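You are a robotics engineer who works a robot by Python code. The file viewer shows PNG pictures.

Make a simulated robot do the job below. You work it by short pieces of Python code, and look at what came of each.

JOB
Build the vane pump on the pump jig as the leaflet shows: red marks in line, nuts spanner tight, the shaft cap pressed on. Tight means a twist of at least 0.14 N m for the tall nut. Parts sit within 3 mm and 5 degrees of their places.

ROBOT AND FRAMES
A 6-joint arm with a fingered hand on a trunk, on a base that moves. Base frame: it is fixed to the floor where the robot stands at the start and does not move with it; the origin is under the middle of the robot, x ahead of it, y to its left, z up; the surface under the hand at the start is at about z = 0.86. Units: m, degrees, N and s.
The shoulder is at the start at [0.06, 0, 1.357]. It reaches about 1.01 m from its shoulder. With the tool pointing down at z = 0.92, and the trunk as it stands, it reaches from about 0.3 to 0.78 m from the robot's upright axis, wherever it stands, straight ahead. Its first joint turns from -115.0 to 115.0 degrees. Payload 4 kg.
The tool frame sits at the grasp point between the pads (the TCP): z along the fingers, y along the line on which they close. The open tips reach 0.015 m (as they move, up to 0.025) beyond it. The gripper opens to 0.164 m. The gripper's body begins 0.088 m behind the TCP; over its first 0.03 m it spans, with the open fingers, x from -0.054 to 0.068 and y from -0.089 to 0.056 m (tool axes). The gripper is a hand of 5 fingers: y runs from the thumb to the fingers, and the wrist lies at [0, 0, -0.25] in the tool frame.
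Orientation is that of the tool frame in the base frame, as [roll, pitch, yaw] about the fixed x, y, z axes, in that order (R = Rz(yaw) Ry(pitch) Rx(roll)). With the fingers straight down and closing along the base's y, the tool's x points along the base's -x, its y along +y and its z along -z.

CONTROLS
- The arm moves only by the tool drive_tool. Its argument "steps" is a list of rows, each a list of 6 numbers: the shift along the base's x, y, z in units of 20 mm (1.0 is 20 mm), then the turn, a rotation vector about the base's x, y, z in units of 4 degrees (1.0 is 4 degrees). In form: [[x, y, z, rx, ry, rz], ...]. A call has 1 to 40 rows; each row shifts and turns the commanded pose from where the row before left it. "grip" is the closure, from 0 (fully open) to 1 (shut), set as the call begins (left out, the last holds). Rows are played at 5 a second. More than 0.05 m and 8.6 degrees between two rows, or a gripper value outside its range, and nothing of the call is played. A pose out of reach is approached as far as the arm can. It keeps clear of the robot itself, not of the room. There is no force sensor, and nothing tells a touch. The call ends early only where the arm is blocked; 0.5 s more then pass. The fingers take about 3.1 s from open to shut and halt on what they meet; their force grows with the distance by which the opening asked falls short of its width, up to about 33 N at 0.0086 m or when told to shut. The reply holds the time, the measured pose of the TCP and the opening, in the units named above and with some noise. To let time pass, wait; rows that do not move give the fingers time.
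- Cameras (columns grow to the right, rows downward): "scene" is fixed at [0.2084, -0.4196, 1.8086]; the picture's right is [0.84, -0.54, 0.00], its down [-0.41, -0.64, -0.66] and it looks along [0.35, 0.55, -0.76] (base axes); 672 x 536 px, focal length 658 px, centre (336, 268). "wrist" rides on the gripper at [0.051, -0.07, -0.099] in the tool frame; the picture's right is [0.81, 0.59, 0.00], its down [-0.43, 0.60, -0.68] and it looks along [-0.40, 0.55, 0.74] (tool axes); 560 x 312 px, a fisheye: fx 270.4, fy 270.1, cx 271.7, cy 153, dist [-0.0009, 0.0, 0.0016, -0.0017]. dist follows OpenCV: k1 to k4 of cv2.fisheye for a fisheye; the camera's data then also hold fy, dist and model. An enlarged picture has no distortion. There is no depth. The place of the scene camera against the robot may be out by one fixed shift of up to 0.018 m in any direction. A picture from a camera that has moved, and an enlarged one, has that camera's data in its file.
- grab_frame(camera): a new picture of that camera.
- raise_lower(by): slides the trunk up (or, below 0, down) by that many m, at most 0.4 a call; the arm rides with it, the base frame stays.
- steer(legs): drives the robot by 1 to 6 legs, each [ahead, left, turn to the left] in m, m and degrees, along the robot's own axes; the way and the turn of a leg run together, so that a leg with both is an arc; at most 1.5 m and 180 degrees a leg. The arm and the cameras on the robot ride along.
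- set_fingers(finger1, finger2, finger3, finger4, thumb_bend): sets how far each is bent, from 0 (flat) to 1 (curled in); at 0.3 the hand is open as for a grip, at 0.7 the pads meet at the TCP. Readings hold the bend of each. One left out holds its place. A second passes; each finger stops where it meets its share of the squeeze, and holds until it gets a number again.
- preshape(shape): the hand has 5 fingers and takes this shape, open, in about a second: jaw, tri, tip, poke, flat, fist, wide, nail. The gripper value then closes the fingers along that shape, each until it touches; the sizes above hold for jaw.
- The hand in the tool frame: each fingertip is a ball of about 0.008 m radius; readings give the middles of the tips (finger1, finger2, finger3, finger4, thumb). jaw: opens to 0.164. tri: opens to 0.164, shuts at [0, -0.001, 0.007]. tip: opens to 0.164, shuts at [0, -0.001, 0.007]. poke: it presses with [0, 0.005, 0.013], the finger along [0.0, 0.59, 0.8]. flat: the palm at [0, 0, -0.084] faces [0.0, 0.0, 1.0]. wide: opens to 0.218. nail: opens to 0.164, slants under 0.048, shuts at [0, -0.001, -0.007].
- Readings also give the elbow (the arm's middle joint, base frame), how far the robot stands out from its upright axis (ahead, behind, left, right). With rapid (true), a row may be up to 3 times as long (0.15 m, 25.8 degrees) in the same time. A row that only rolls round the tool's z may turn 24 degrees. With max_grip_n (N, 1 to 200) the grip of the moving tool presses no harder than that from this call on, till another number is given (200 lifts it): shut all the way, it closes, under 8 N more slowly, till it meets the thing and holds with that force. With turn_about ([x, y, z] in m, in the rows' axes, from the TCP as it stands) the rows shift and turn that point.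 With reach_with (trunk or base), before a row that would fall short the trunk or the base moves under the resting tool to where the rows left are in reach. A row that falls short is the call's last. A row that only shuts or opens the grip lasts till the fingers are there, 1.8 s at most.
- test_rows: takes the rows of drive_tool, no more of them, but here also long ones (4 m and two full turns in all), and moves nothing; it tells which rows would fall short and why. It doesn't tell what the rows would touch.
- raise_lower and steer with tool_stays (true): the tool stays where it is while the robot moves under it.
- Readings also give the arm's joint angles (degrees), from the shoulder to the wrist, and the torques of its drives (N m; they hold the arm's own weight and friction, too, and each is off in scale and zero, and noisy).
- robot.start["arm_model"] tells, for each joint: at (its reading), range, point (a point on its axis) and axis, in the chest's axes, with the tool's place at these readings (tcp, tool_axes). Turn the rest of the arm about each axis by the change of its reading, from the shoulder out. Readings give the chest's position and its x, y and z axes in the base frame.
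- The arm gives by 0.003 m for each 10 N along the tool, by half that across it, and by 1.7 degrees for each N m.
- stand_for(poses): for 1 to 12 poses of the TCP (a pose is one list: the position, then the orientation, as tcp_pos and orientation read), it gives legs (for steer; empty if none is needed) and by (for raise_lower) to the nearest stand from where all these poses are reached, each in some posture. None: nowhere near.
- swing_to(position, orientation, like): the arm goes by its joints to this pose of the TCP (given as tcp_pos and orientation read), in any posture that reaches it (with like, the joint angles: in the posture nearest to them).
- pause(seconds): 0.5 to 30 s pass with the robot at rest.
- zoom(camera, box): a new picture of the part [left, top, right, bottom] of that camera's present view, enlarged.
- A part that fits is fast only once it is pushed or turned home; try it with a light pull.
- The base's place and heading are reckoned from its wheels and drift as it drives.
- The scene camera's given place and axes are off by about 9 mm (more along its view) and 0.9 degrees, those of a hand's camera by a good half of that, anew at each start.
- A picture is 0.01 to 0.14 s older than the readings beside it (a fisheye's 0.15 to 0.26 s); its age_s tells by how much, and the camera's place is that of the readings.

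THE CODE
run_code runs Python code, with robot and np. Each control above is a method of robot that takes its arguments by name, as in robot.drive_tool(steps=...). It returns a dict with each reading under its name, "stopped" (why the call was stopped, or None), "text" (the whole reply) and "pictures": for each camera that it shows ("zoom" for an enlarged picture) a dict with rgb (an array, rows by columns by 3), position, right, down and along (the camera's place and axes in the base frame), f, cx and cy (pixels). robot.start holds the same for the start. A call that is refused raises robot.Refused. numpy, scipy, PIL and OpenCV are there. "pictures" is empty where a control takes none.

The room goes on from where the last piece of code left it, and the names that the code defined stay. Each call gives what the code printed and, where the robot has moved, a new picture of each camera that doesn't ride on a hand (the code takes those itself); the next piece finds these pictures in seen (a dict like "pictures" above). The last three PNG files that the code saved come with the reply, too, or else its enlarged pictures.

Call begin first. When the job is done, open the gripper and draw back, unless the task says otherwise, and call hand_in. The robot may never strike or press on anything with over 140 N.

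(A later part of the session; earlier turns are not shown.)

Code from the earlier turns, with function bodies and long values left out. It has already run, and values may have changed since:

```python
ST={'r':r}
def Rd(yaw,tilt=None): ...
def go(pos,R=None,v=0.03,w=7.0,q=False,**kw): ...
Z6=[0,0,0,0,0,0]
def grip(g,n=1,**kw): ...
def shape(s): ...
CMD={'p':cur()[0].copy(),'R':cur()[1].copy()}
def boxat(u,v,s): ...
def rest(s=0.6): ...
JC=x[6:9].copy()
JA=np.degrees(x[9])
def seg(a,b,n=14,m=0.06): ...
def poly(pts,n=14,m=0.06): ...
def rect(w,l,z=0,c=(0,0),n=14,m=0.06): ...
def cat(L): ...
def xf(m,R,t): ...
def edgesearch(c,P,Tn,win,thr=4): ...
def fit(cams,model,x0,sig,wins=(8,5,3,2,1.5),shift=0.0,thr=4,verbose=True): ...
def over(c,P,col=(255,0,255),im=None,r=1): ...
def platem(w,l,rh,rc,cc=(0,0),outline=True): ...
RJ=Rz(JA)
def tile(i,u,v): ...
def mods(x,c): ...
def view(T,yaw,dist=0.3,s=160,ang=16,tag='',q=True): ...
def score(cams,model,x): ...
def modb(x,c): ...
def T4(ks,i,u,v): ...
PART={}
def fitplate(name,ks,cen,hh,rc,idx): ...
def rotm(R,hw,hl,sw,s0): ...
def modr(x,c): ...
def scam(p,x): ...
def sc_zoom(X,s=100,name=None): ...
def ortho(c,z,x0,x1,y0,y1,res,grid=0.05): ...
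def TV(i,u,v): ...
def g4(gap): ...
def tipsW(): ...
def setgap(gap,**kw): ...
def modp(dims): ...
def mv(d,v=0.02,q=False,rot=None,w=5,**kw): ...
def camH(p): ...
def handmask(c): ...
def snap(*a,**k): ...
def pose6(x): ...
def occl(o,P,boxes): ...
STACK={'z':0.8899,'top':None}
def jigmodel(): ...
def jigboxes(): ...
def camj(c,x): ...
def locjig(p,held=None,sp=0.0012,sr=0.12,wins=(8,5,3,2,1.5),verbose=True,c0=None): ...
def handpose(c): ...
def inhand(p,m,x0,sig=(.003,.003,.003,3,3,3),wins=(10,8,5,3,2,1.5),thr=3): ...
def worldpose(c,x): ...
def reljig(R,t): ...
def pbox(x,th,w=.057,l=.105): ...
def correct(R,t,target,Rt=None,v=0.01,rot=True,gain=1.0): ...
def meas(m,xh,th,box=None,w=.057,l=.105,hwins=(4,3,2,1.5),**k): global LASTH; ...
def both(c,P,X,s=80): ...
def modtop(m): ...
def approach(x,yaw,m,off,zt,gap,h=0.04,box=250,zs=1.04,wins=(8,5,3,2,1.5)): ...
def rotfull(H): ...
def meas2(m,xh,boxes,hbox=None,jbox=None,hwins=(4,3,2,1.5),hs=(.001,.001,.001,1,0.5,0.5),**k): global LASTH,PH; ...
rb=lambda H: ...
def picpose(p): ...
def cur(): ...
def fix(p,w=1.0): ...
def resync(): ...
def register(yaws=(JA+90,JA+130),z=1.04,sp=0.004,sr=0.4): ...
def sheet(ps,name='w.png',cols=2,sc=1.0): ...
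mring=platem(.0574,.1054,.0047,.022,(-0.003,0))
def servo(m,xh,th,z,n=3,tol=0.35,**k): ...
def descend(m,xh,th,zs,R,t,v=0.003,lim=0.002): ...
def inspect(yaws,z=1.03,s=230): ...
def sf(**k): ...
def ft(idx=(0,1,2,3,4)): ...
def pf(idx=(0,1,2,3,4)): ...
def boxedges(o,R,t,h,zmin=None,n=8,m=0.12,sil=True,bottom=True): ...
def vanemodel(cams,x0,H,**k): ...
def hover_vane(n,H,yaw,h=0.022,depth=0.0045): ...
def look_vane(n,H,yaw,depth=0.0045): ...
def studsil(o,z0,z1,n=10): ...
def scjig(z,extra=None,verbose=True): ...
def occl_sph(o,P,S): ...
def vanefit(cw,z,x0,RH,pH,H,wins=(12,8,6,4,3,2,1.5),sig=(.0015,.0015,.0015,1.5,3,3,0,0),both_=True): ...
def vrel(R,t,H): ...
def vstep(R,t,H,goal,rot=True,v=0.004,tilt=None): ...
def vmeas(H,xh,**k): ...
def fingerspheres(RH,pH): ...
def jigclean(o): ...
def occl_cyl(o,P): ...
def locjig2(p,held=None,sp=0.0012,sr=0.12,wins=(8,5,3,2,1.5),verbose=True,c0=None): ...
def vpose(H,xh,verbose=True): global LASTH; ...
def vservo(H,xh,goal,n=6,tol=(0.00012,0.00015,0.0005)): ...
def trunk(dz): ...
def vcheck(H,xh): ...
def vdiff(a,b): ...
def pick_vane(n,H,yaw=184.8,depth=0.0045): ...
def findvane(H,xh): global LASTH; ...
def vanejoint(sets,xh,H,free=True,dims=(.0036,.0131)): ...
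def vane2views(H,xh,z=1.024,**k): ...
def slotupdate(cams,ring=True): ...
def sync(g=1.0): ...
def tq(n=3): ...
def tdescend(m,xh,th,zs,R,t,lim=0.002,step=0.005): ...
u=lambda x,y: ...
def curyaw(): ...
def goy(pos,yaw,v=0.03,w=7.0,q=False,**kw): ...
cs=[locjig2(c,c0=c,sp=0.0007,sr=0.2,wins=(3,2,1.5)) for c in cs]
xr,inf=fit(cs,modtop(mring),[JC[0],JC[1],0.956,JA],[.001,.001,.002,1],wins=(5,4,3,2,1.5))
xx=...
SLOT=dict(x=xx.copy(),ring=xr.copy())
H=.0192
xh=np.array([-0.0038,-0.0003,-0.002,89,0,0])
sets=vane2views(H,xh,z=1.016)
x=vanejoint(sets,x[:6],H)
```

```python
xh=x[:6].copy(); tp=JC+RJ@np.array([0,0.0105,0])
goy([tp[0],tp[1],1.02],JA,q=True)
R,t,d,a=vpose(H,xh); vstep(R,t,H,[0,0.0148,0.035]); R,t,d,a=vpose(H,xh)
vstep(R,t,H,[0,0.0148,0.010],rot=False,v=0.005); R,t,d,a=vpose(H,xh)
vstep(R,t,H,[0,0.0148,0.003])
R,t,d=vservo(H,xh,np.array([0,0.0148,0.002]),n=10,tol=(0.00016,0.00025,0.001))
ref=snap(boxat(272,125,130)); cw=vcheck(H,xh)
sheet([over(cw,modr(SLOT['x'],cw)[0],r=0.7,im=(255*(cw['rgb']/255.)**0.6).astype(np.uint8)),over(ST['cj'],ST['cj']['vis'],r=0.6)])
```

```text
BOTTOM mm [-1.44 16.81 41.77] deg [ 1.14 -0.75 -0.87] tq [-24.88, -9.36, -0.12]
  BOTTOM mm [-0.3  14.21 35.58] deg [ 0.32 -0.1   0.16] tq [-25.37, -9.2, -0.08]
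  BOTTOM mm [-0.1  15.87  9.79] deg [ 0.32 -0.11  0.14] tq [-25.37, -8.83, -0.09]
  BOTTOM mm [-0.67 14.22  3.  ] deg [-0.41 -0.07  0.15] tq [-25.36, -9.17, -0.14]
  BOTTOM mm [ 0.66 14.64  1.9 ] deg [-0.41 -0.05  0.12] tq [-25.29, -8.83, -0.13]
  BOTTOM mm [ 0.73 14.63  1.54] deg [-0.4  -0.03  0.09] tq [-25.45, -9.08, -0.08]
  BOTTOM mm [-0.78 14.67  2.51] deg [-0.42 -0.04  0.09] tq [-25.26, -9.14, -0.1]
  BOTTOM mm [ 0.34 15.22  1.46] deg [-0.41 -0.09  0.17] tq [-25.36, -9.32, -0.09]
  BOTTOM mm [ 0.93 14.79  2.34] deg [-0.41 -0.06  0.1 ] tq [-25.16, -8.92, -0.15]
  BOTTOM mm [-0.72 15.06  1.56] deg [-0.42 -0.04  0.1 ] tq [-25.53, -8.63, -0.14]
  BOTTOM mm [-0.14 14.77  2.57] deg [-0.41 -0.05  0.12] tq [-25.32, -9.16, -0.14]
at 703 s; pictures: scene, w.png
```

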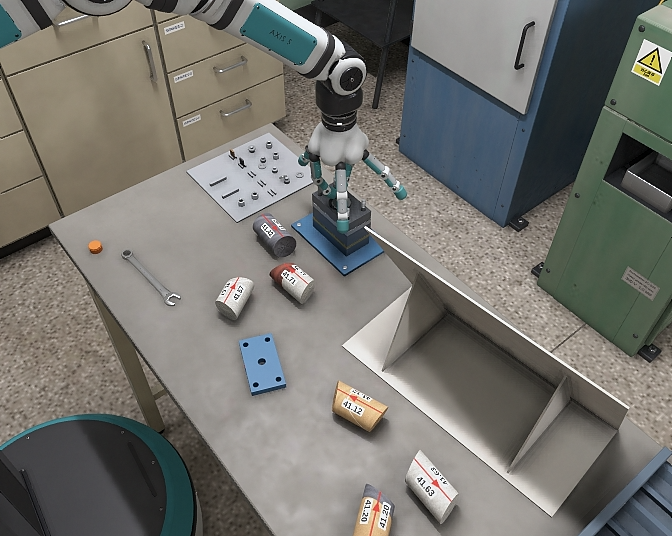

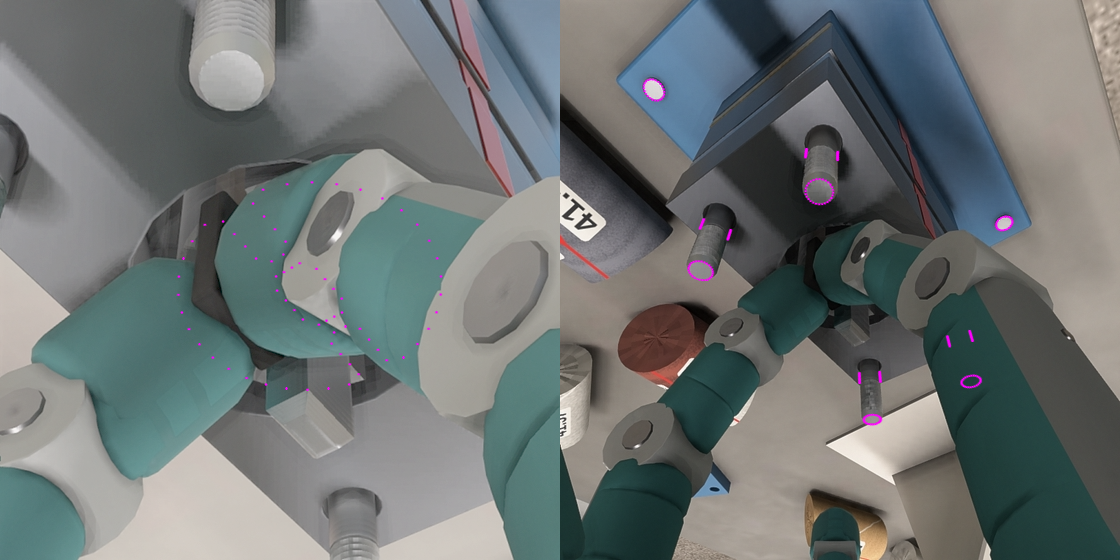

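```python
ims=[]
for dz in (-0.004,-0.0035):
    r=trunk(dz); R,t,d,a=vpose(H,xh); pf((0,3)); ims.append(vdiff(ref,vcheck(H,xh)))
sheet(ims,cols=4,sc=1.5)
```

```text
BOTTOM mm [-0.01 14.71 -1.89] deg [-0.42 -0.08  0.13] tq [-25.51, -8.9, -0.14]
bend [0.71, 0.04, 0.07, 0.7, 0.27] [ 6.8 -3.3  5.6] [-8.6 -2.4  6.1]
  BOTTOM mm [-0.14 15.02 -4.9 ] deg [-0.42 -0.11  0.16] tq [-25.5, -9.1, -0.13]
bend [0.71, 0.04, 0.07, 0.7, 0.27] [ 6.8 -3.3  5.6] [-8.6 -2.4  6.1]
at 706 s; pictures: scene, w.png
```

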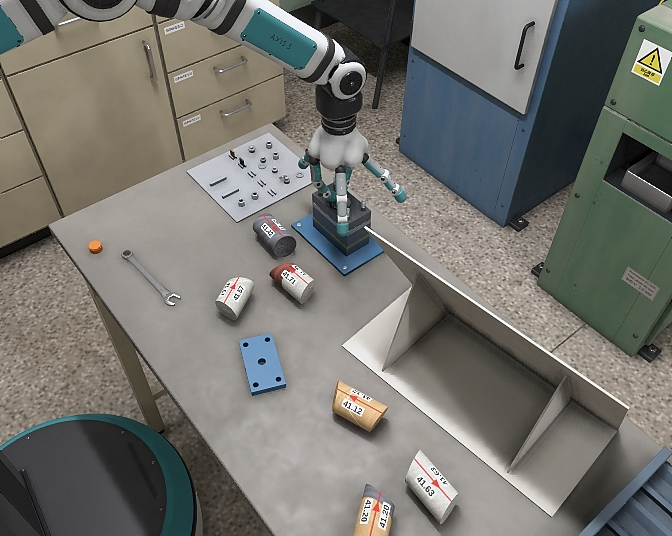

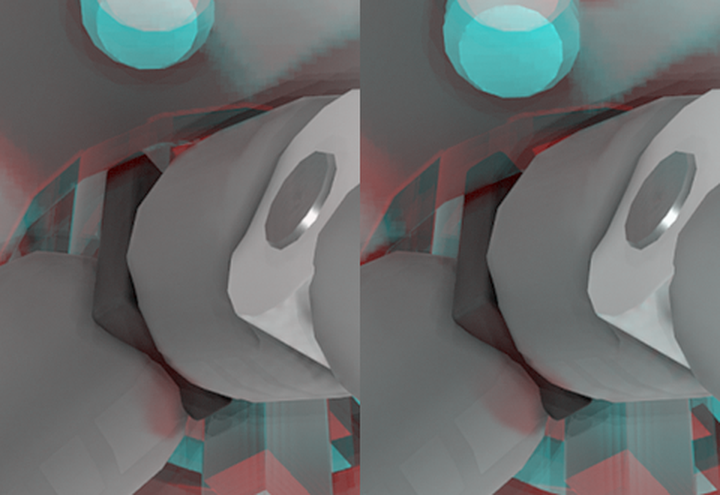

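```python
sf(finger1=0.65,finger4=0.65); rest(); trunk(0.0075); mv([0,0,0.05],v=0.012,q=True); rest()
a=snap(boxat(272,100,150))
sf(finger1=0.0,finger4=0.0,thumb_bend=0.36); sf(finger1=0.0,finger4=0.0); rest(); pf()
goy([JC[0],JC[1],1.02],JA,q=True); goy([JC[0],JC[1],0.956],JA,v=0.01); pf()
robot.drive_tool(steps=[Z6],max_grip_n=5)
def ringnow():
    rest(); p=snap(boxat(272,150,300)); c=locjig(p,verbose=False); c=locjig2(p,c0=c,sp=0.0007,sr=0.2,wins=(3,2,1.5),verbose=False); slotupdate([c]); return c
c=ringnow()
for b in (0.41,0.44):
    sf(thumb_bend=b); pf((4,)); c=ringnow()
sheet([(255*(a['rgb']/255.)**0.7).astype(np.uint8),c,sc_zoom(JC-[0,0,0.03],80)],cols=3,sc=0.8)
```

```text
bend [0.08, 0.04, 0.07, 0.08, 0.33] [110.3 -35.5  -9.5] [ 69.7  94.1 -10.2] [-68.8  93.9 -10.3] [-110.   -35.9  -10.5] [  0.  -71.    5.8]
t 715.8 p [0.7267, 0.3171, 0.956] o [-179.7, 0.0, 5.1] gap 0.1005 res [1.5 0.2 0.  0.3 0.  0.1] J7 77.1 
bend [0.08, 0.04, 0.07, 0.09, 0.32] [110.3 -35.5  -9.5] [ 69.7  94.1 -10.2] [-68.8  93.9 -10.3] [-110.   -35.9  -10.5] [  0.5 -67.9   4.4]
rotor [  0.26  -0.41 -24.94] -0.05 50 0.98 ring [  0.54   0.42 -24.4 ] -0.16 bore in rotor frame [-2.72  0.84  0.55]
bend [0.08, 0.04, 0.07, 0.09, 0.33] [ -0.7 -64.3   2.5]
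rotor [  0.24  -0.43 -25.  ] -0.05 50 0.94 ring [  0.57   0.44 -24.4 ] -0.17 bore in rotor frame [-2.67  0.88  0.6 ]
bend [0.08, 0.04, 0.07, 0.09, 0.35] [  0.2 -61.    1.6]
rotor [  0.25  -0.42 -25.  ] -0.03 51 0.94 ring [  0.56   0.43 -24.41] -0.16 bore in rotor frame [-2.69  0.86  0.59]
at 721 s; pictures: scene, w.png
```

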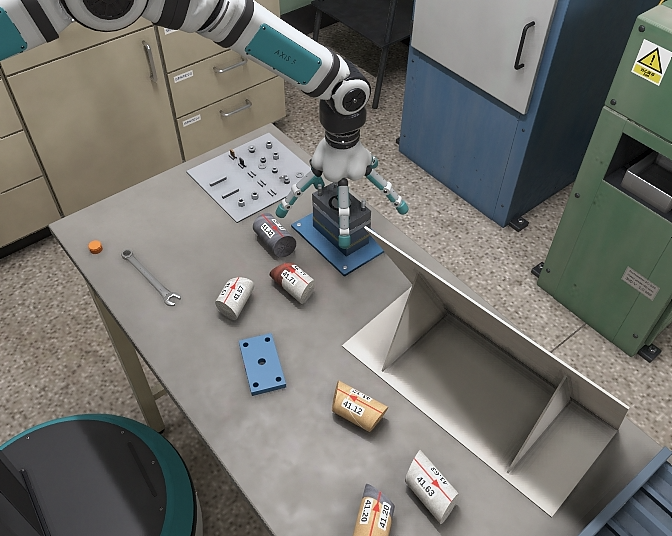

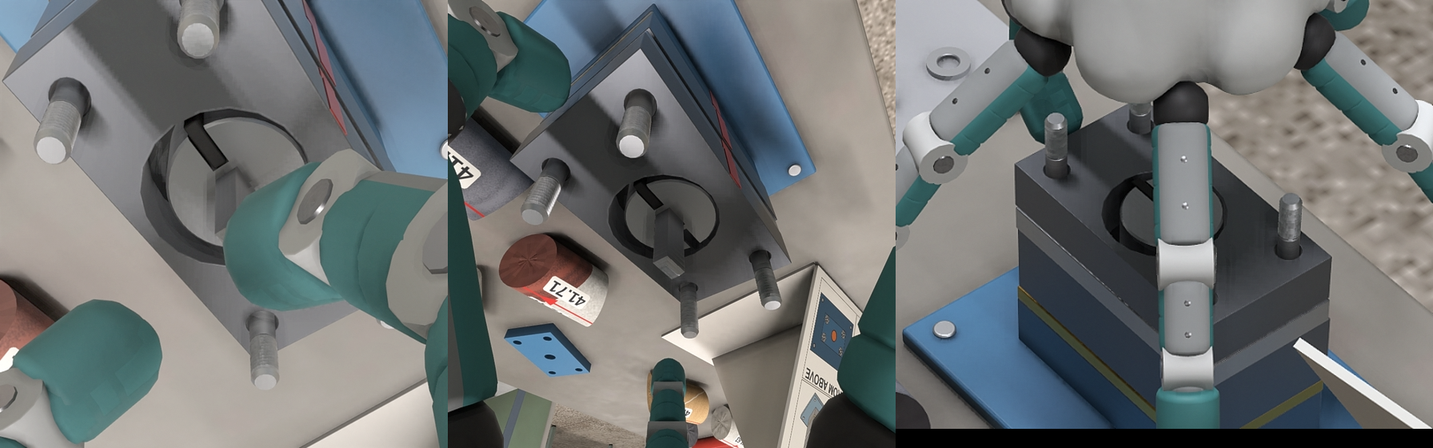

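```python
for i in range(5):
    mv(RJ@[0,-0.0013,0],q=True); c=ringnow(); RH,pH=handpose(c); print('  hand',(RJ.T@(pH-JC)*1000).round(1),ST['r']['fingertips'][4],ST['r']['joint torques'][:5:2])
    if (RJ.T@(SLOT['ring'][:3]-JC))[1]<-0.0002: break
sheet([c],sc=0.8)
```

```text
rotor [  0.22  -0.44 -25.  ] -0.05 49 0.98 ring [  0.52   0.39 -24.44] -0.18 bore in rotor frame [-2.7   0.84  0.57]
  hand [ -1.   -0.5 -25.8] [0.0001, -0.0637, 0.0022] [0.71, 0.59, 0.4]
rotor [  0.22  -0.46 -25.01] -0.07 52 0.94 ring [  0.54   0.4  -24.42] -0.16 bore in rotor frame [-2.68  0.86  0.6 ]
  hand [ -1.1  -1.7 -25.9] [0.0001, -0.0637, 0.0022] [1.14, 0.42, 0.32]
rotor [  0.24  -0.44 -25.  ] -0.08 49 0.96 ring [  0.55   0.4  -24.46] -0.17 bore in rotor frame [-2.69  0.84  0.54]
  hand [ -1.1  -3.2 -25.9] [-0.0003, -0.0634, 0.0014] [0.46, 0.35, 0.37]
rotor [  0.22  -0.43 -24.97] -0.07 50 0.96 ring [  0.51   0.39 -24.44] -0.15 bore in rotor frame [-2.72  0.83  0.53]
  hand [ -0.8  -4.7 -26. ] [-0.001, -0.0663, 0.0023] [0.66, 0.49, 0.34]
rotor [  0.25  -0.43 -24.96] -0.11 51 0.88 ring [  0.54   0.38 -24.45] -0.19 bore in rotor frame [-2.71  0.81  0.51]
  hand [ -0.8  -5.9 -26. ] [0.0003, -0.0677, 0.0006] [0.61, 0.44, 0.38]
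at 727 s; pictures: scene, w.png
```

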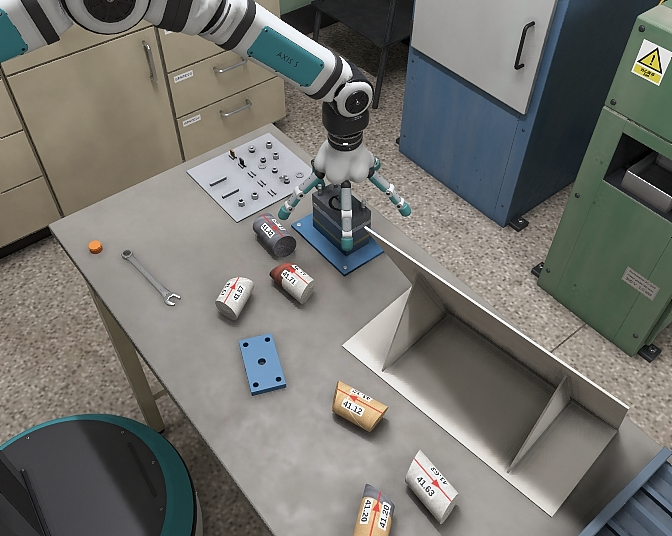

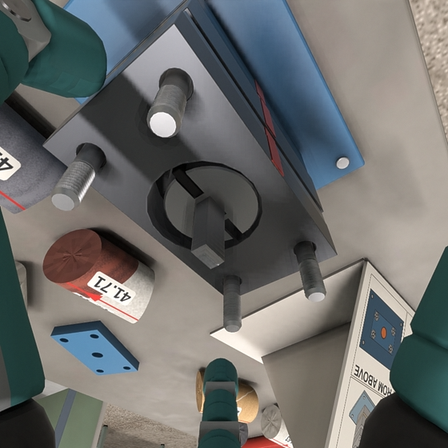

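```python
robot.drive_tool(steps=[Z6],max_grip_n=10)
for b in (0.46,0.50):
    sf(thumb_bend=b); pf((4,)); c=ringnow(); print(tq(2))
    if (RJ.T@(SLOT['ring'][:3]-JC))[1]<-0.0002: break
sheet([c],sc=0.8)
```

```text
bend [0.08, 0.04, 0.07, 0.09, 0.34] [ -0.2 -59.9   3.4]
rotor [  0.26  -0.4  -24.96] -0.04 53 0.94 ring [  0.58  -0.62 -24.42] -0.18 bore in rotor frame [-2.68 -0.22  0.54]
[  5.26 -25.16   0.5   -9.12  -1.02  -0.65   0.26]
at 730 s; pictures: scene, w.png
```

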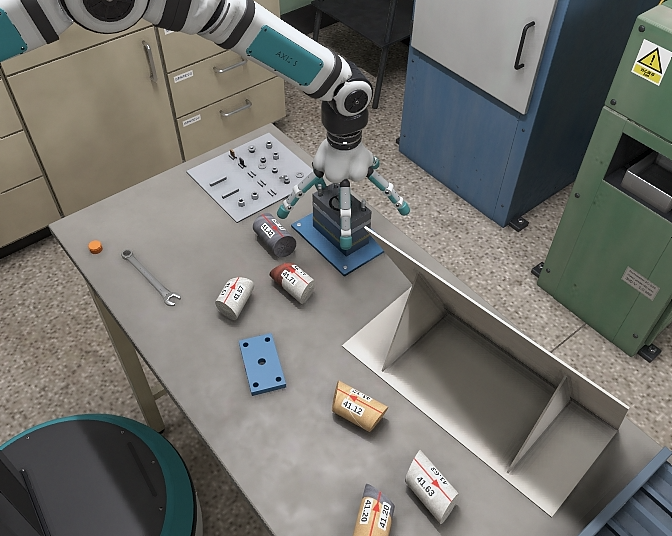

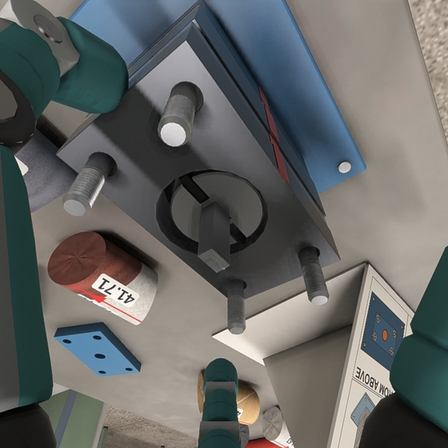

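```python
sf(thumb_bend=0.25); rest(); mv([0,0,0.085],v=0.015,q=True); robot.drive_tool(steps=[Z6],max_grip_n=8)
shape('tri'); setgap(0.1)
goy([0.68,0.52,1.04],184.8,q=True)
pick_vane('v4',.019,depth=0.002)
mv([0,0,1.04-CMD['p'][2]],q=True); goy([JC[0],JC[1],1.04],140,v=0.02,q=True)
xh=np.array([-0.0038,-0.0003,-0.002,89,0,0])
sets=vane2views(H,xh,z=1.016); x=vanejoint(sets,xh,H); x=vanejoint(sets,x[:6],H)
```

```text
bend [0.3, 0.32, 0.32, 0.3, 0.34] [ 84.1 -27.8   8.6] [49.3 69.8  5. ] [-50.9  69.9   3.3] [-84.7 -26.6   8.4] [ -0.4 -82.5   4.5]
fit [ 0.6659  0.6083  0.8834  5.0241 -0.0342 -0.0757  0.0035  0.0131] n 42/43 med 0.06 inl 0.95
shift [  0.296    0.0695 -20.7495]
fit [ 0.6663  0.6071  0.8833  4.988  -0.0273 -0.0869  0.0035  0.0131] n 43/43 med 0.04 inl 1.00
shift [0.185  0.7697 0.9832]
bend [0.7, 0.14, 0.17, 0.69, 0.26] [ 7.8 -1.5  5.6] [-9.1 -2.9  5.8]
t 756.3 p [0.6654, 0.6128, 0.9198] o [-179.9, 0.1, -175.1] gap 0.0876 res [ 0.2 -1.  -0.2 -0.1 -0.1 -0. ] J7 -75.6 
bend [0.7, 0.14, 0.17, 0.7, 0.26] [ 7.8 -2.9  5.8] [-8.1 -3.7  5.5]
joint [-5.04  0.31 -2.08] [88.81 -0.71 -1.26] [ 3.54 13.15 19.1 ] n 188/218 med 0.17 inl 0.85 cam shifts [array([ 0.08, -0.1 ,  0.07]), array([-0.15,  0.02, -0.07]), array([-0.12, -0.01,  0.05]), array([ 0.08, -0.11, -0.05])]
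joint [-5.06  0.31 -2.07] [88.78 -0.72 -1.27] [ 3.54 13.15 19.1 ] n 189/222 med 0.16 inl 0.85 cam shifts [array([ 0.07, -0.1 ,  0.06]), array([-0.16,  0.03, -0.07]), array([-0.12, -0.  ,  0.05]), array([ 0.09, -0.11, -0.04])]
at 771 s; pictures: scene, w.png
```

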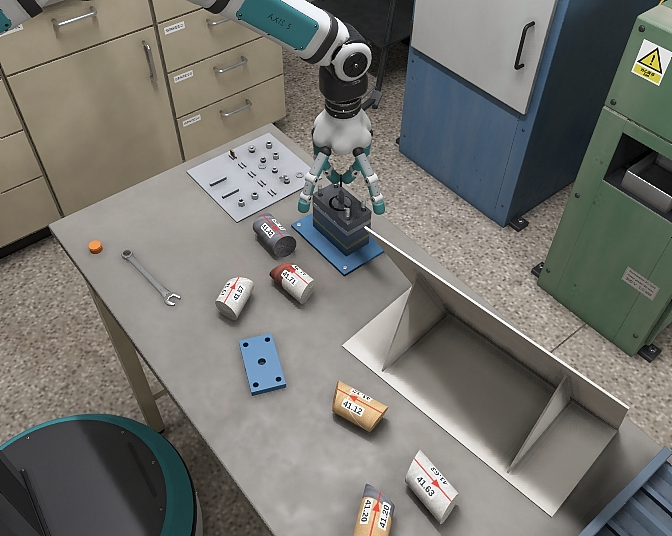

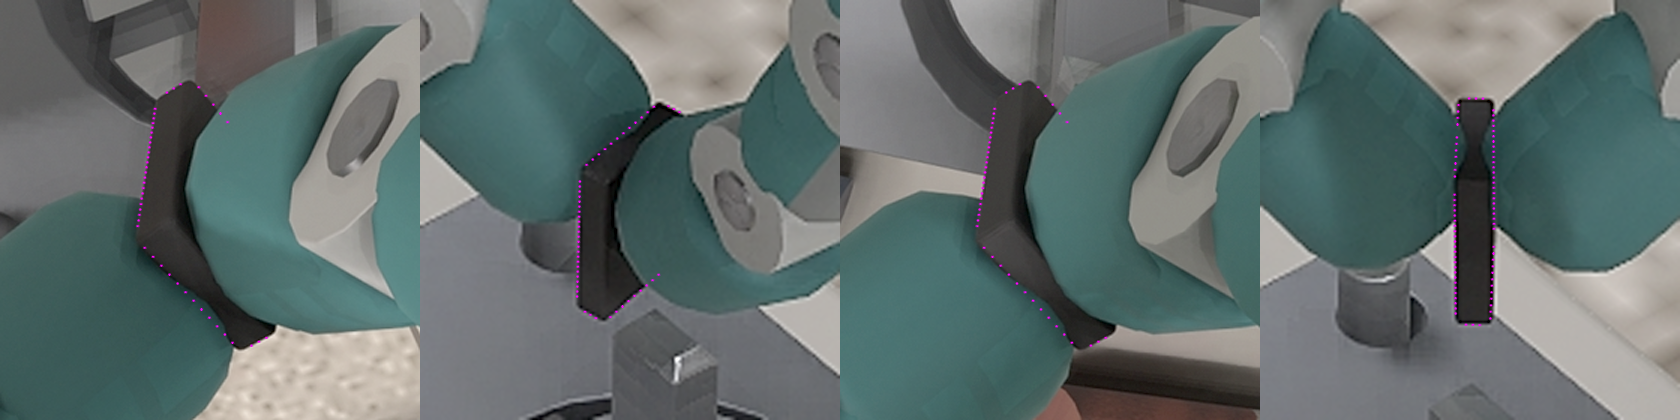

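```python
xh=x[:6].copy(); tp=JC+RJ@np.array([0,-0.0095,0])
def vservo(H,xh,goal,n=12,tol=(0.00016,0.00022,0.001),gain=0.6):
    for i in range(n):
        R,t,d,a=vpose(H,xh)
        if np.all(np.abs(d-goal)<tol) and np.abs(a).max()<0.8: break
        if i<n-1: vstep(R,t,H,d+gain*(goal-d),rot=np.abs(a).max()>0.8,v=0.002)
    return R,t,d
mv([0,0,0.008],q=True); goy([tp[0],tp[1],1.024],JA+180,q=True)
R,t,d,a=vpose(H,xh); slotupdate([ST['cj']]); vstep(R,t,H,[0,-0.0146,0.035]); R,t,d,a=vpose(H,xh)
vstep(R,t,H,[0,-0.0146,0.010],rot=False,v=0.005); R,t,d,a=vpose(H,xh)
vstep(R,t,H,[0,-0.0146,0.003])
R,t,d=vservo(H,xh,np.array([0,-0.0146,0.002]))
ref=snap(boxat(272,125,130)); cw=vcheck(H,xh)
sheet([over(cw,modr(SLOT['x'],cw)[0],r=0.7,im=(255*(cw['rgb']/255.)**0.6).astype(np.uint8))])
```

```text
BOTTOM mm [ -2.52 -11.99  47.85] deg [ 0.63  1.48 -1.67] tq [-25.01, -9.04, -0.1]
rotor [  0.34  -0.19 -25.15] -0.03 42 0.93 ring [  0.24  -0.95 -24.29] -0.2 bore in rotor frame [-3.1  -0.75  0.86]
  BOTTOM mm [  0.43 -14.89  34.98] deg [ 0.07 -0.07  0.06] tq [-24.91, -8.91, -0.14]
  BOTTOM mm [ -0.14 -14.07   9.09] deg [ 0.07 -0.06  0.08] tq [-25.12, -8.71, -0.17]
  BOTTOM mm [ -0.04 -14.17   3.53] deg [ 0.06 -0.04  0.1 ] tq [-25.38, -8.98, -0.14]
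  BOTTOM mm [ -0.06 -15.45   2.52] deg [ 0.07 -0.08  0.11] tq [-25.25, -8.91, -0.13]
  BOTTOM mm [  0.37 -14.51   2.39] deg [ 0.06 -0.09  0.05] tq [-25.02, -9.08, -0.15]
  BOTTOM mm [  0.13 -14.3    1.32] deg [ 0.06 -0.08  0.08] tq [-25.02, -9.11, -0.14]
  BOTTOM mm [  0.12 -14.33   1.36] deg [ 0.06 -0.08  0.08] tq [-25.01, -8.92, -0.13]
  BOTTOM mm [  0.12 -14.33   1.33] deg [ 0.06 -0.08  0.08] tq [-24.93, -9.05, -0.16]
  BOTTOM mm [ -0.7  -14.97   2.3 ] deg [ 0.07 -0.04  0.12] tq [-25.19, -8.95, -0.12]
  BOTTOM mm [  0.43 -14.62   2.23] deg [ 0.07 -0.03  0.11] tq [-25.09, -9.06, -0.16]
  BOTTOM mm [  0.25 -14.4    2.15] deg [ 0.07 -0.04  0.11] tq [-25.21, -8.93, -0.16]
  BOTTOM mm [  0.25 -14.4    2.12] deg [ 0.07 -0.04  0.11] tq [-25.4, -9.01, -0.15]
  BOTTOM mm [ -0.6  -15.1    2.17] deg [ 0.04 -0.09  0.07] tq [-25.19, -8.97, -0.1]
  BOTTOM mm [ -0.6  -15.1    2.17] deg [ 0.05 -0.09  0.08] tq [-25.24, -8.89, -0.13]
at 795 s; pictures: scene, w.png
```

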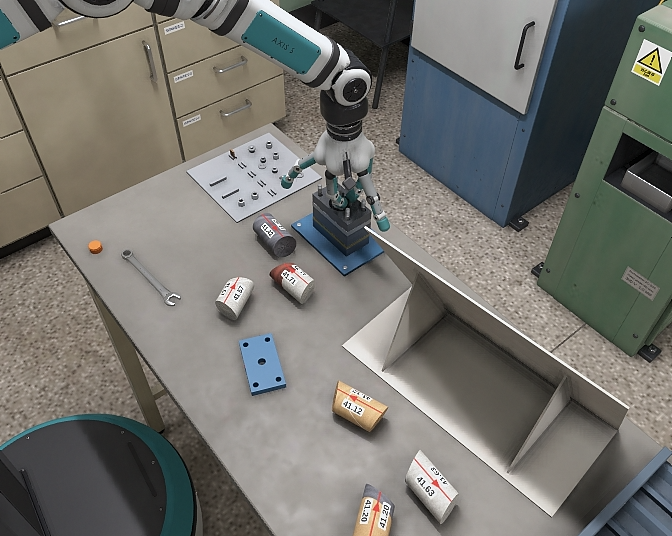

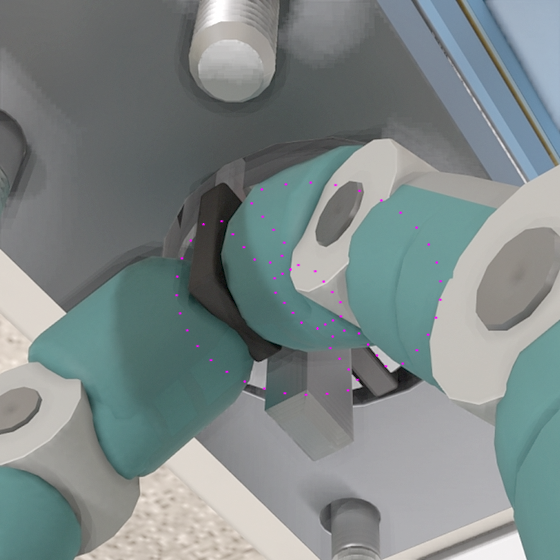

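```python
g=np.array([0,-0.0147,0.0022]); R,t,d=vservo(H,xh,g,n=16,tol=(0.0002,0.00028,0.0012),gain=0.7)
if np.all(np.abs(d-g)<(0.0002,0.00028,0.0012)):
    ref=snap(boxat(272,125,130)); ims=[]
    for dz in (-0.0015-d[2],-0.0035):
        r=trunk(dz); R,t,d,a=vpose(H,xh); pf((0,3)); ims.append(vdiff(ref,vcheck(H,xh)))
    sheet(ims,cols=4,sc=1.5)
else: sheet([ref],sc=0.3)
```

```text
BOTTOM mm [ -0.6  -15.09   2.15] deg [ 0.05 -0.08  0.1 ] tq [-24.96, -9.01, -0.17]
  BOTTOM mm [ -0.15 -14.06   1.98] deg [ 0.06 -0.07  0.08] tq [-24.93, -8.82, -0.16]
  BOTTOM mm [  0.4  -14.61   2.02] deg [ 0.06 -0.09  0.08] tq [-25.22, -8.84, -0.15]
  BOTTOM mm [  0.13 -14.41   2.91] deg [ 0.07 -0.03  0.1 ] tq [-25.12, -8.98, -0.16]
  BOTTOM mm [  0.16 -15.59   1.75] deg [ 0.09 -0.04  0.08] tq [-25.06, -9.01, -0.16]
  BOTTOM mm [ -0.86 -14.8    1.82] deg [ 0.06 -0.05  0.07] tq [-25.03, -9.04, -0.13]
  BOTTOM mm [  0.33 -14.48   2.62] deg [ 0.06 -0.06  0.06] tq [-25.25, -9.23, -0.16]
  BOTTOM mm [  0.34 -14.54   2.72] deg [ 0.05 -0.07  0.07] tq [-25.3, -8.91, -0.17]
  BOTTOM mm [  0.33 -14.52   2.7 ] deg [ 0.06 -0.06  0.08] tq [-25.2, -9.16, -0.12]
  BOTTOM mm [ -0.55 -15.19   1.77] deg [ 0.06 -0.08  0.1 ] tq [-25.16, -8.94, -0.12]
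  BOTTOM mm [ -0.13 -14.14   2.56] deg [ 0.05 -0.01  0.09] tq [-25.13, -8.95, -0.15]
  BOTTOM mm [  0.36 -14.7    1.67] deg [ 0.06 -0.02  0.11] tq [-24.85, -8.77, -0.15]
  BOTTOM mm [  0.18 -14.51   2.54] deg [ 0.07 -0.02  0.11] tq [-25.36, -9.06, -0.16]
  BOTTOM mm [ -0.07 -14.24  -1.94] deg [ 0.06 -0.04  0.13] tq [-25.04, -9.01, -0.12]
bend [0.7, 0.14, 0.17, 0.7, 0.26] [ 7.8 -2.9  5.8] [-8.1 -3.7  5.5]
  BOTTOM mm [  0.03 -14.63  -5.02] deg [ 0.05 -0.01  0.13] tq [-25.01, -8.85, -0.15]
bend [0.7, 0.14, 0.17, 0.7, 0.26] [ 7.8 -2.9  5.8] [-8.1 -3.7  5.5]
at 811 s; pictures: scene, w.png
```

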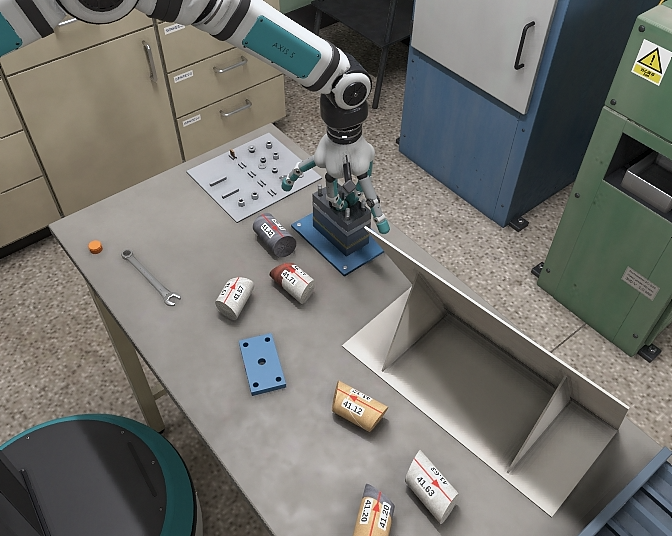

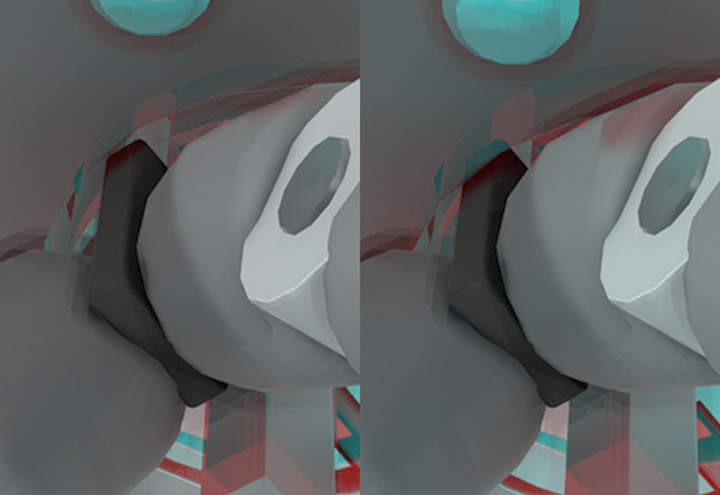

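```python
sf(finger1=0.65,finger4=0.65); rest(); trunk(0.0075); mv([0,0,0.06],v=0.012,q=True)
shape('tri'); setgap(0.1); goy([JC[0]-0.03,JC[1],1.04],JA+126,q=True); rest()
c=fix(snap(boxat(272,110,130))); sheet([(255*(c['rgb']/255.)**0.7).astype(np.uint8),sc_zoom(JC-[0,0,0.03],60)],name='a.png')
goy([0.5,0.32,1.05],30,q=True); goy([0.45,0.16,1.04],-60,q=True)
mblue=platem(.0574,.1055,.0047,.0067)
x=PART['blue']; d,xx=approach(x,x[3]+90,mblue,(-0.005,0),0.8765,0.076,h=0.04,box=290); print(ST['r']['joint angles'],tipsW())
```

```text
fit [   0.4463    0.1406    0.8729 -197.4643] n 182/188 med 0.16 inl 0.99
shift [  0.1461  -4.4996 -39.5995] yaw err -0.07181685872737376
[34.0, 52.0, 0.0, 110.8, -0.8, 16.7, 164.4] [[0.4444 0.023  0.9279]
 [0.3983 0.1286 0.9102]
 [0.4162 0.1792 0.9107]
 [0.5112 0.2391 0.928 ]
 [0.4863 0.1287 0.9117]]
at 834 s; pictures: scene, a.png, w.png
```

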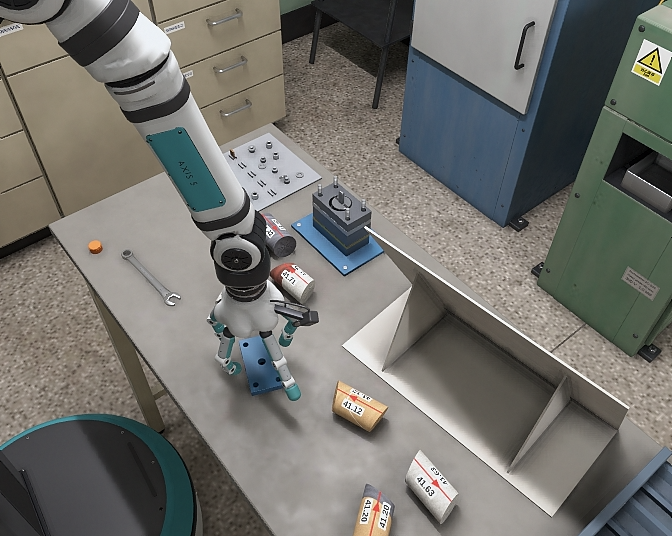

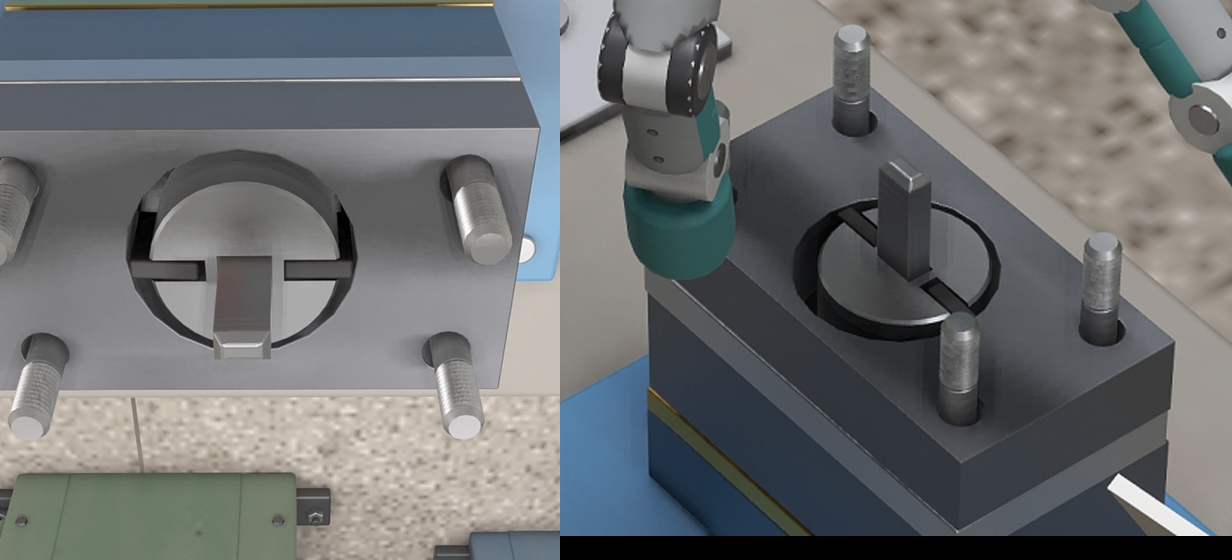

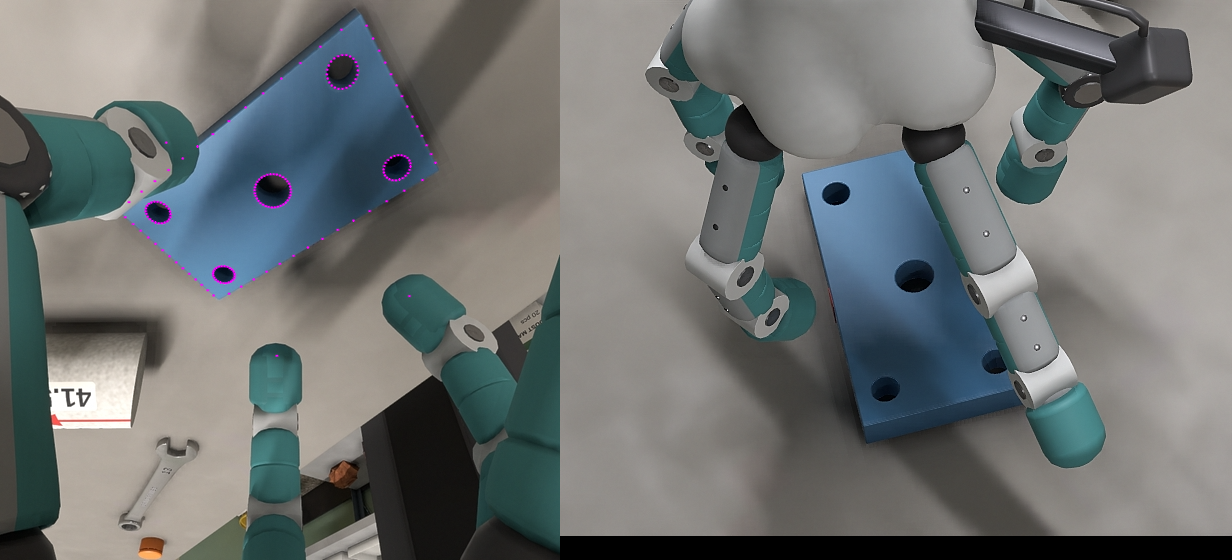

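```python
sync(); mv(d+[0,0,0.001],v=0.008); p=snap(boxat(272,140,290)); rest(); p=snap(boxat(272,140,290)); xh=inhand(p,mblue,[-0.005,0,-0.004,0,0,0])
dz=xh[2]+0.0037
if abs(dz)>0.0006: trunk(dz)
r=grip(1.0,n=6,max_grip_n=18); r=rest(0.8); print(r['finger_gap']); pf()
mv([0,0,0.05],v=0.006,q=True); r=rest(); pf()
p=snap(boxat(272,140,290)); xh=inhand(p,mblue,[-0.006,0,-0.004,0,0,0])
assert np.abs(xh[3:]).max()<3 and abs(xh[2]+0.004)<0.0025
mv([0,0,1.03-CMD['p'][2]],v=0.015,q=True)
goy([0.48,0.25,1.03],-30,v=0.02,w=6,q=True); goy([0.58,0.33,1.03],JA+90,v=0.02,w=6,q=True)
goy([JC[0]+0.007,JC[1],1.022],JA+90,v=0.015,q=True)
xh,c,R,t=servo(mblue,xh,.012,0.018,n=4,tol=0.6)
both(c,xf(mblue,R,t)[0],JC+[0,0,0.0],90)
```

```text
t 835.0 p [0.4423, 0.1404, 0.8778] o [-179.7, -0.3, -107.4] gap 0.0767 res [-1.2 -0.5 -0.2 -0.  -0.  -0. ] J7 163.8 
in hand mm [-5.59 -1.39 -4.83] deg [ 0.16 -0.26 -0.31] n 188/188 med 0.17 inl 0.99 sd [0.03 0.02 0.05] [0.03 0.06 0.07]
0.0605
bend [0.25, 0.57, 0.57, 0.23, 0.55] [ 92.  -29.9   3.8] [19.8 29.6  6. ] [-19.4  30.5   6.2] [-93.9 -31.3   4.3] [ -0.6 -37.7   6.1]
bend [0.27, 0.57, 0.57, 0.27, 0.55] [ 88.2 -29.2   5.2] [21.4 28.5  6.2] [-18.9  29.    6.8] [-88.3 -28.9   5.6] [ -0.8 -38.7   6.6]
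in hand mm [-5.37 -1.4  -3.76] deg [-0.05 -0.18 -0.75] n 180/188 med 0.17 inl 0.91 sd [0.03 0.02 0.05] [0.03 0.06 0.07]
in hand mm [-5.54 -1.65 -4.26] deg [ 0.03  0.05 -0.36] n 179/188 med 0.20 inl 0.83 sd [0.04 0.03 0.06] [0.04 0.06 0.08]
jig d(mm) [-0.4   0.29  1.57] deg [ 0.04 -0.02 -0.16] n 63/108 med 0.28 inl 0.78 sd [0.32 0.33 0.14]
  REL mm [ 2.41 -1.3  36.22] deg [ 0.12 -0.51  0.14]  hand-CMD [ 0.9  1.  -0.6] tq [-26.58, -9.74, -0.15]
in hand mm [-5.6  -1.44 -4.09] deg [ 0.09 -0.26 -0.13] n 180/188 med 0.21 inl 0.85 sd [0.03 0.02 0.06] [0.04 0.06 0.08]
jig d(mm) [ 0.54  1.2  -0.62] deg [ 0.04 -0.03 -0.08] n 63/108 med 0.19 inl 0.78 sd [0.28 0.29 0.12]
  REL mm [ 0.82  0.21 18.31] deg [-0.07  0.04 -0.14]  hand-CMD [ 1.7  1.1 -0.4] tq [-26.7, -9.6, -0.08]
in hand mm [-5.6  -1.44 -4.1 ] deg [ 0.09 -0.27 -0.15] n 179/188 med 0.20 inl 0.87 sd [0.03 0.02 0.06] [0.03 0.06 0.08]
jig d(mm) [-0.42  0.18  1.36] deg [ 0.09 -0.05 -0.17] n 64/108 med 0.26 inl 0.83 sd [0.28 0.29 0.12]
  REL mm [-0.15 -0.25 18.02] deg [-0.08 -0.   -0.09]  hand-CMD [ 1.6  0.8 -0.4] tq [-26.29, -9.8, -0.06]
at 858 s; pictures: scene, w.png
```

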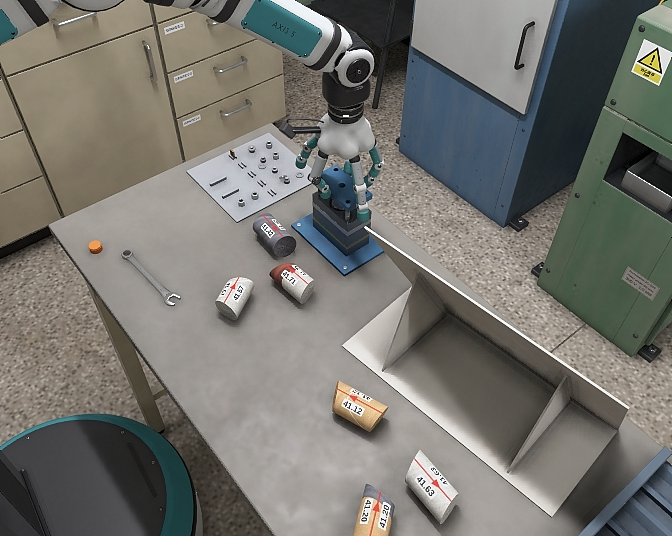

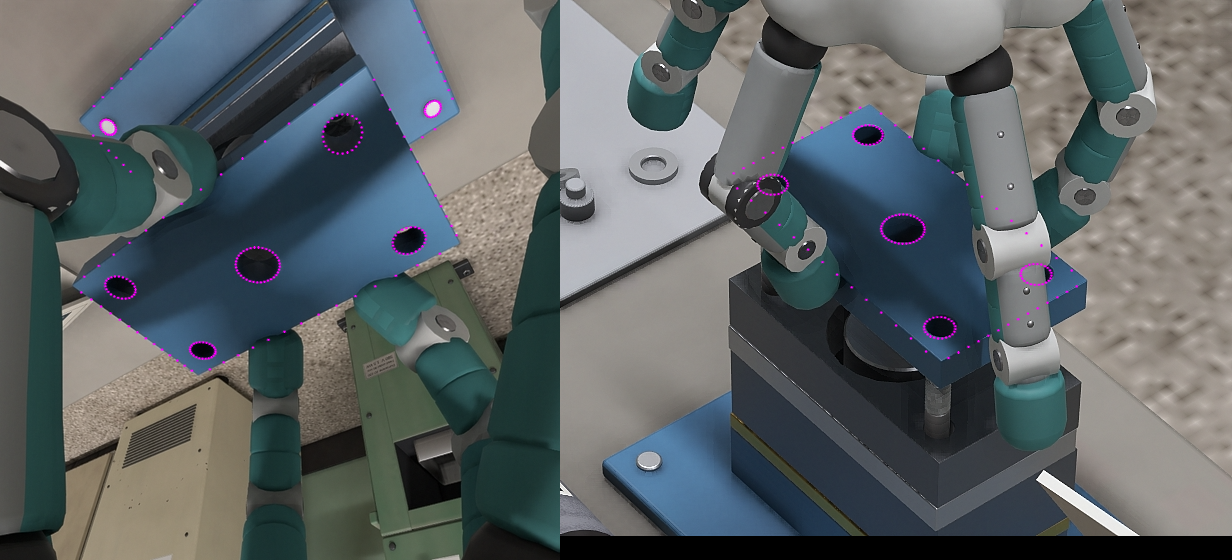

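```python
xh,c,R,t=tdescend(mblue,xh,.012,[0.006,-0.004,-0.011],R,t)
if reljig(R,t)[0][2]<-0.009:
    trunk(-0.002); print(tq(1)); setgap(0.08); rest(); trunk(0.031); mv([0,0,0.045],v=0.015,q=True); STACK['z']=0.968
    cs=inspect([JA+90,JA+20],z=1.05); setgap(0.16)
    go([0.80,0.315,1.04],Rd(-49,[0,0,0])); rest(); cf=locjig(snap(boxat(272,140,260)))
    xg,inf=fit(cs,modtop(mblue),[JC[0],JC[1],0.968,JA],[.001,.001,.002,1],wins=(5,4,3,2,1.5)); print(RJ.T@(xg[:3]-JC)); COVER=xg
    sheet([over(cs[0],modtop(mblue)(xg,c)[0],r=0.6),cf,sc_zoom(JC-[0,0,0.05],80)],cols=3)
```

```text
in hand mm [-5.49 -1.56 -4.29] deg [ 0.08 -0.36 -0.24] n 178/188 med 0.19 inl 0.87 sd [0.03 0.03 0.06] [0.04 0.06 0.08]
jig d(mm) [ 0.66 -0.5   0.44] deg [ 0.05 -0.06 -0.11] n 56/108 med 0.18 inl 0.84 sd [0.26 0.26 0.13]
  REL mm [-0.08 -0.14  6.21] deg [-0.15 -0.06 -0.14]  hand-CMD [ 1.6  1.  -0. ] tq [-26.45, -9.72, -0.07]
in hand mm [-5.6  -1.42 -4.17] deg [ 0.38 -0.28 -0.47] n 159/188 med 0.37 inl 0.75 sd [0.04 0.02 0.07] [0.04 0.07 0.1 ]
jig d(mm) [-0.54  0.49  0.21] deg [-0.09  0.09 -0.07] n 134/204 med 0.40 inl 0.73 sd [0.04 0.03 0.05]
  REL mm [ 0.15  0.34 -3.92] deg [-0.21 -0.26  0.21]  hand-CMD [ 1.9  1.4 -0.1] tq [-26.14, -9.86, -0.06]
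in hand mm [-5.66 -1.39 -4.16] deg [ 0.25 -0.27 -0.43] n 151/188 med 0.40 inl 0.72 sd [0.04 0.02 0.07] [0.04 0.08 0.1 ]
jig d(mm) [-0.1  0.5  0.4] deg [-0.03  0.1   0.  ] n 132/204 med 0.35 inl 0.78 sd [0.04 0.03 0.05]
  REL mm [  0.12   0.15 -11.48] deg [-0.13 -0.17  0.14]  hand-CMD [ 1.9  1.2 -0.6] tq [-26.4, -9.79, -0.06]
[  0.19 -24.9    0.32  -9.21   0.36  -0.07   0.21]
jig d(mm) [-0.25  0.27  0.74] deg [-0.1   0.1  -0.05] n 127/205 med 0.38 inl 0.74 sd [0.08 0.07 0.1 ]
jig d(mm) [-0.84  1.58  1.54] deg [-0.06  0.09 -0.11] n 119/204 med 0.36 inl 0.72 sd [0.07 0.07 0.13]
t 879.4 p [0.8007, 0.3169, 1.0425] o [179.9, -0.2, -48.6] gap 0.1602 res [ 1.1 -0.8  2.5 -0.2 -0.1  0.3] J7 132.0 
jig d(mm) [ 0.81  1.48 -0.54] deg [-0.03  0.03 -0.  ] n 187/192 med 0.22 inl 0.88 sd [0.13 0.08 0.07]
fit [0.7259 0.3147 0.9685 4.6273] n 300/376 med 0.43 inl 0.70
[ 0.0003  0.0004 -0.0124]
at 880 s; pictures: scene, w.png
```

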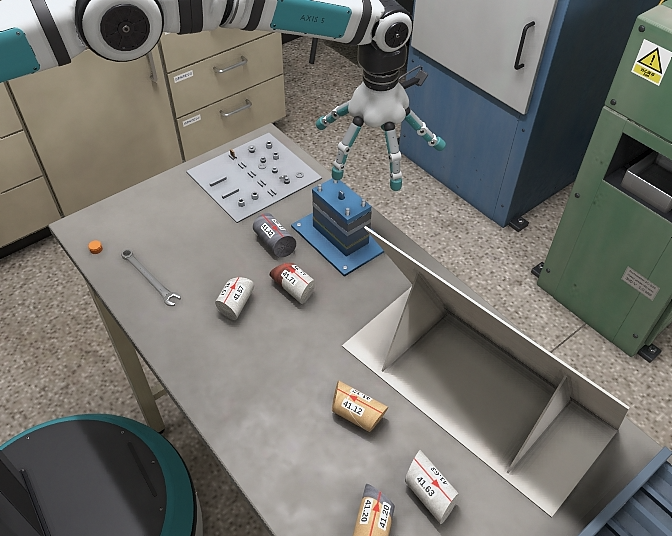

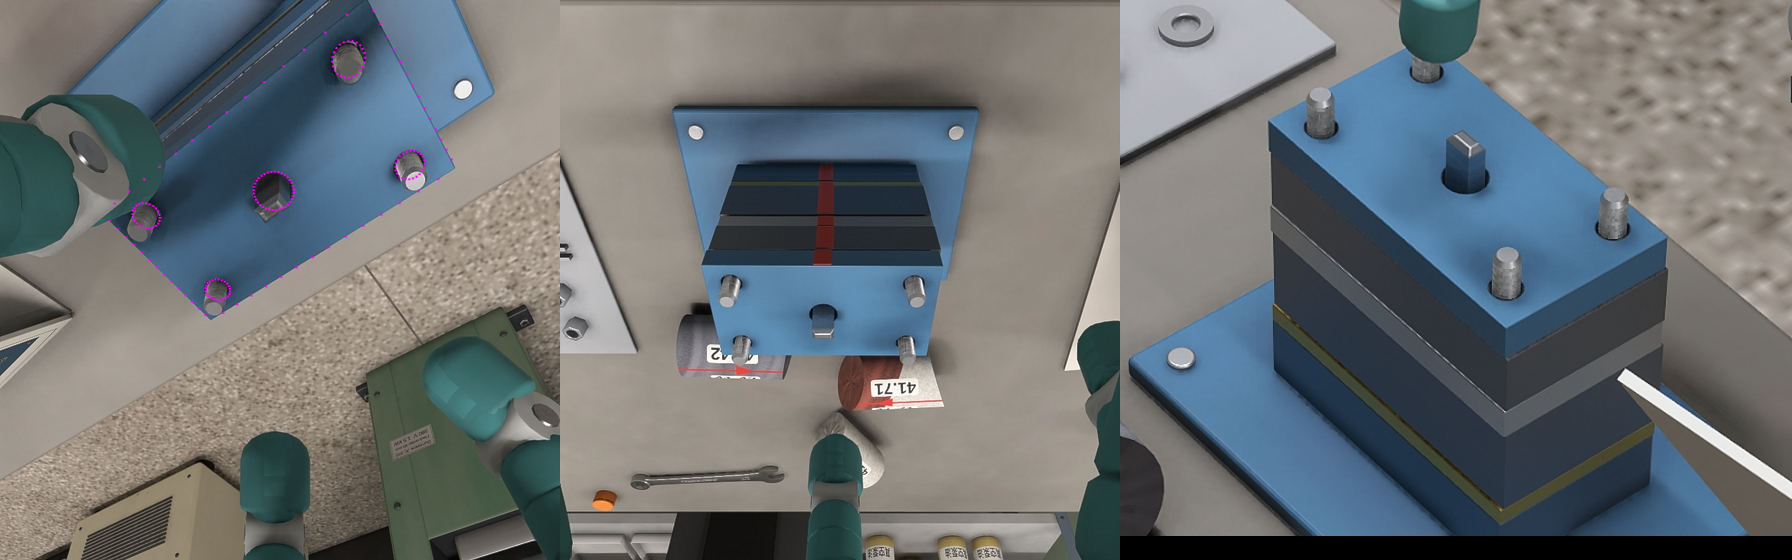

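```python
STACK['z']=0.9685
goy([0.72,0.45,1.06],0,q=True)
wv=[]
Wc=np.array([0.725,0.575,0.868])
for yaw in (-45,40,130):
    wv.append(view(Wc,yaw,0.24,200,12))
sheet(wv,cols=3)
```

```text
at 892 s; pictures: scene, w.png
```

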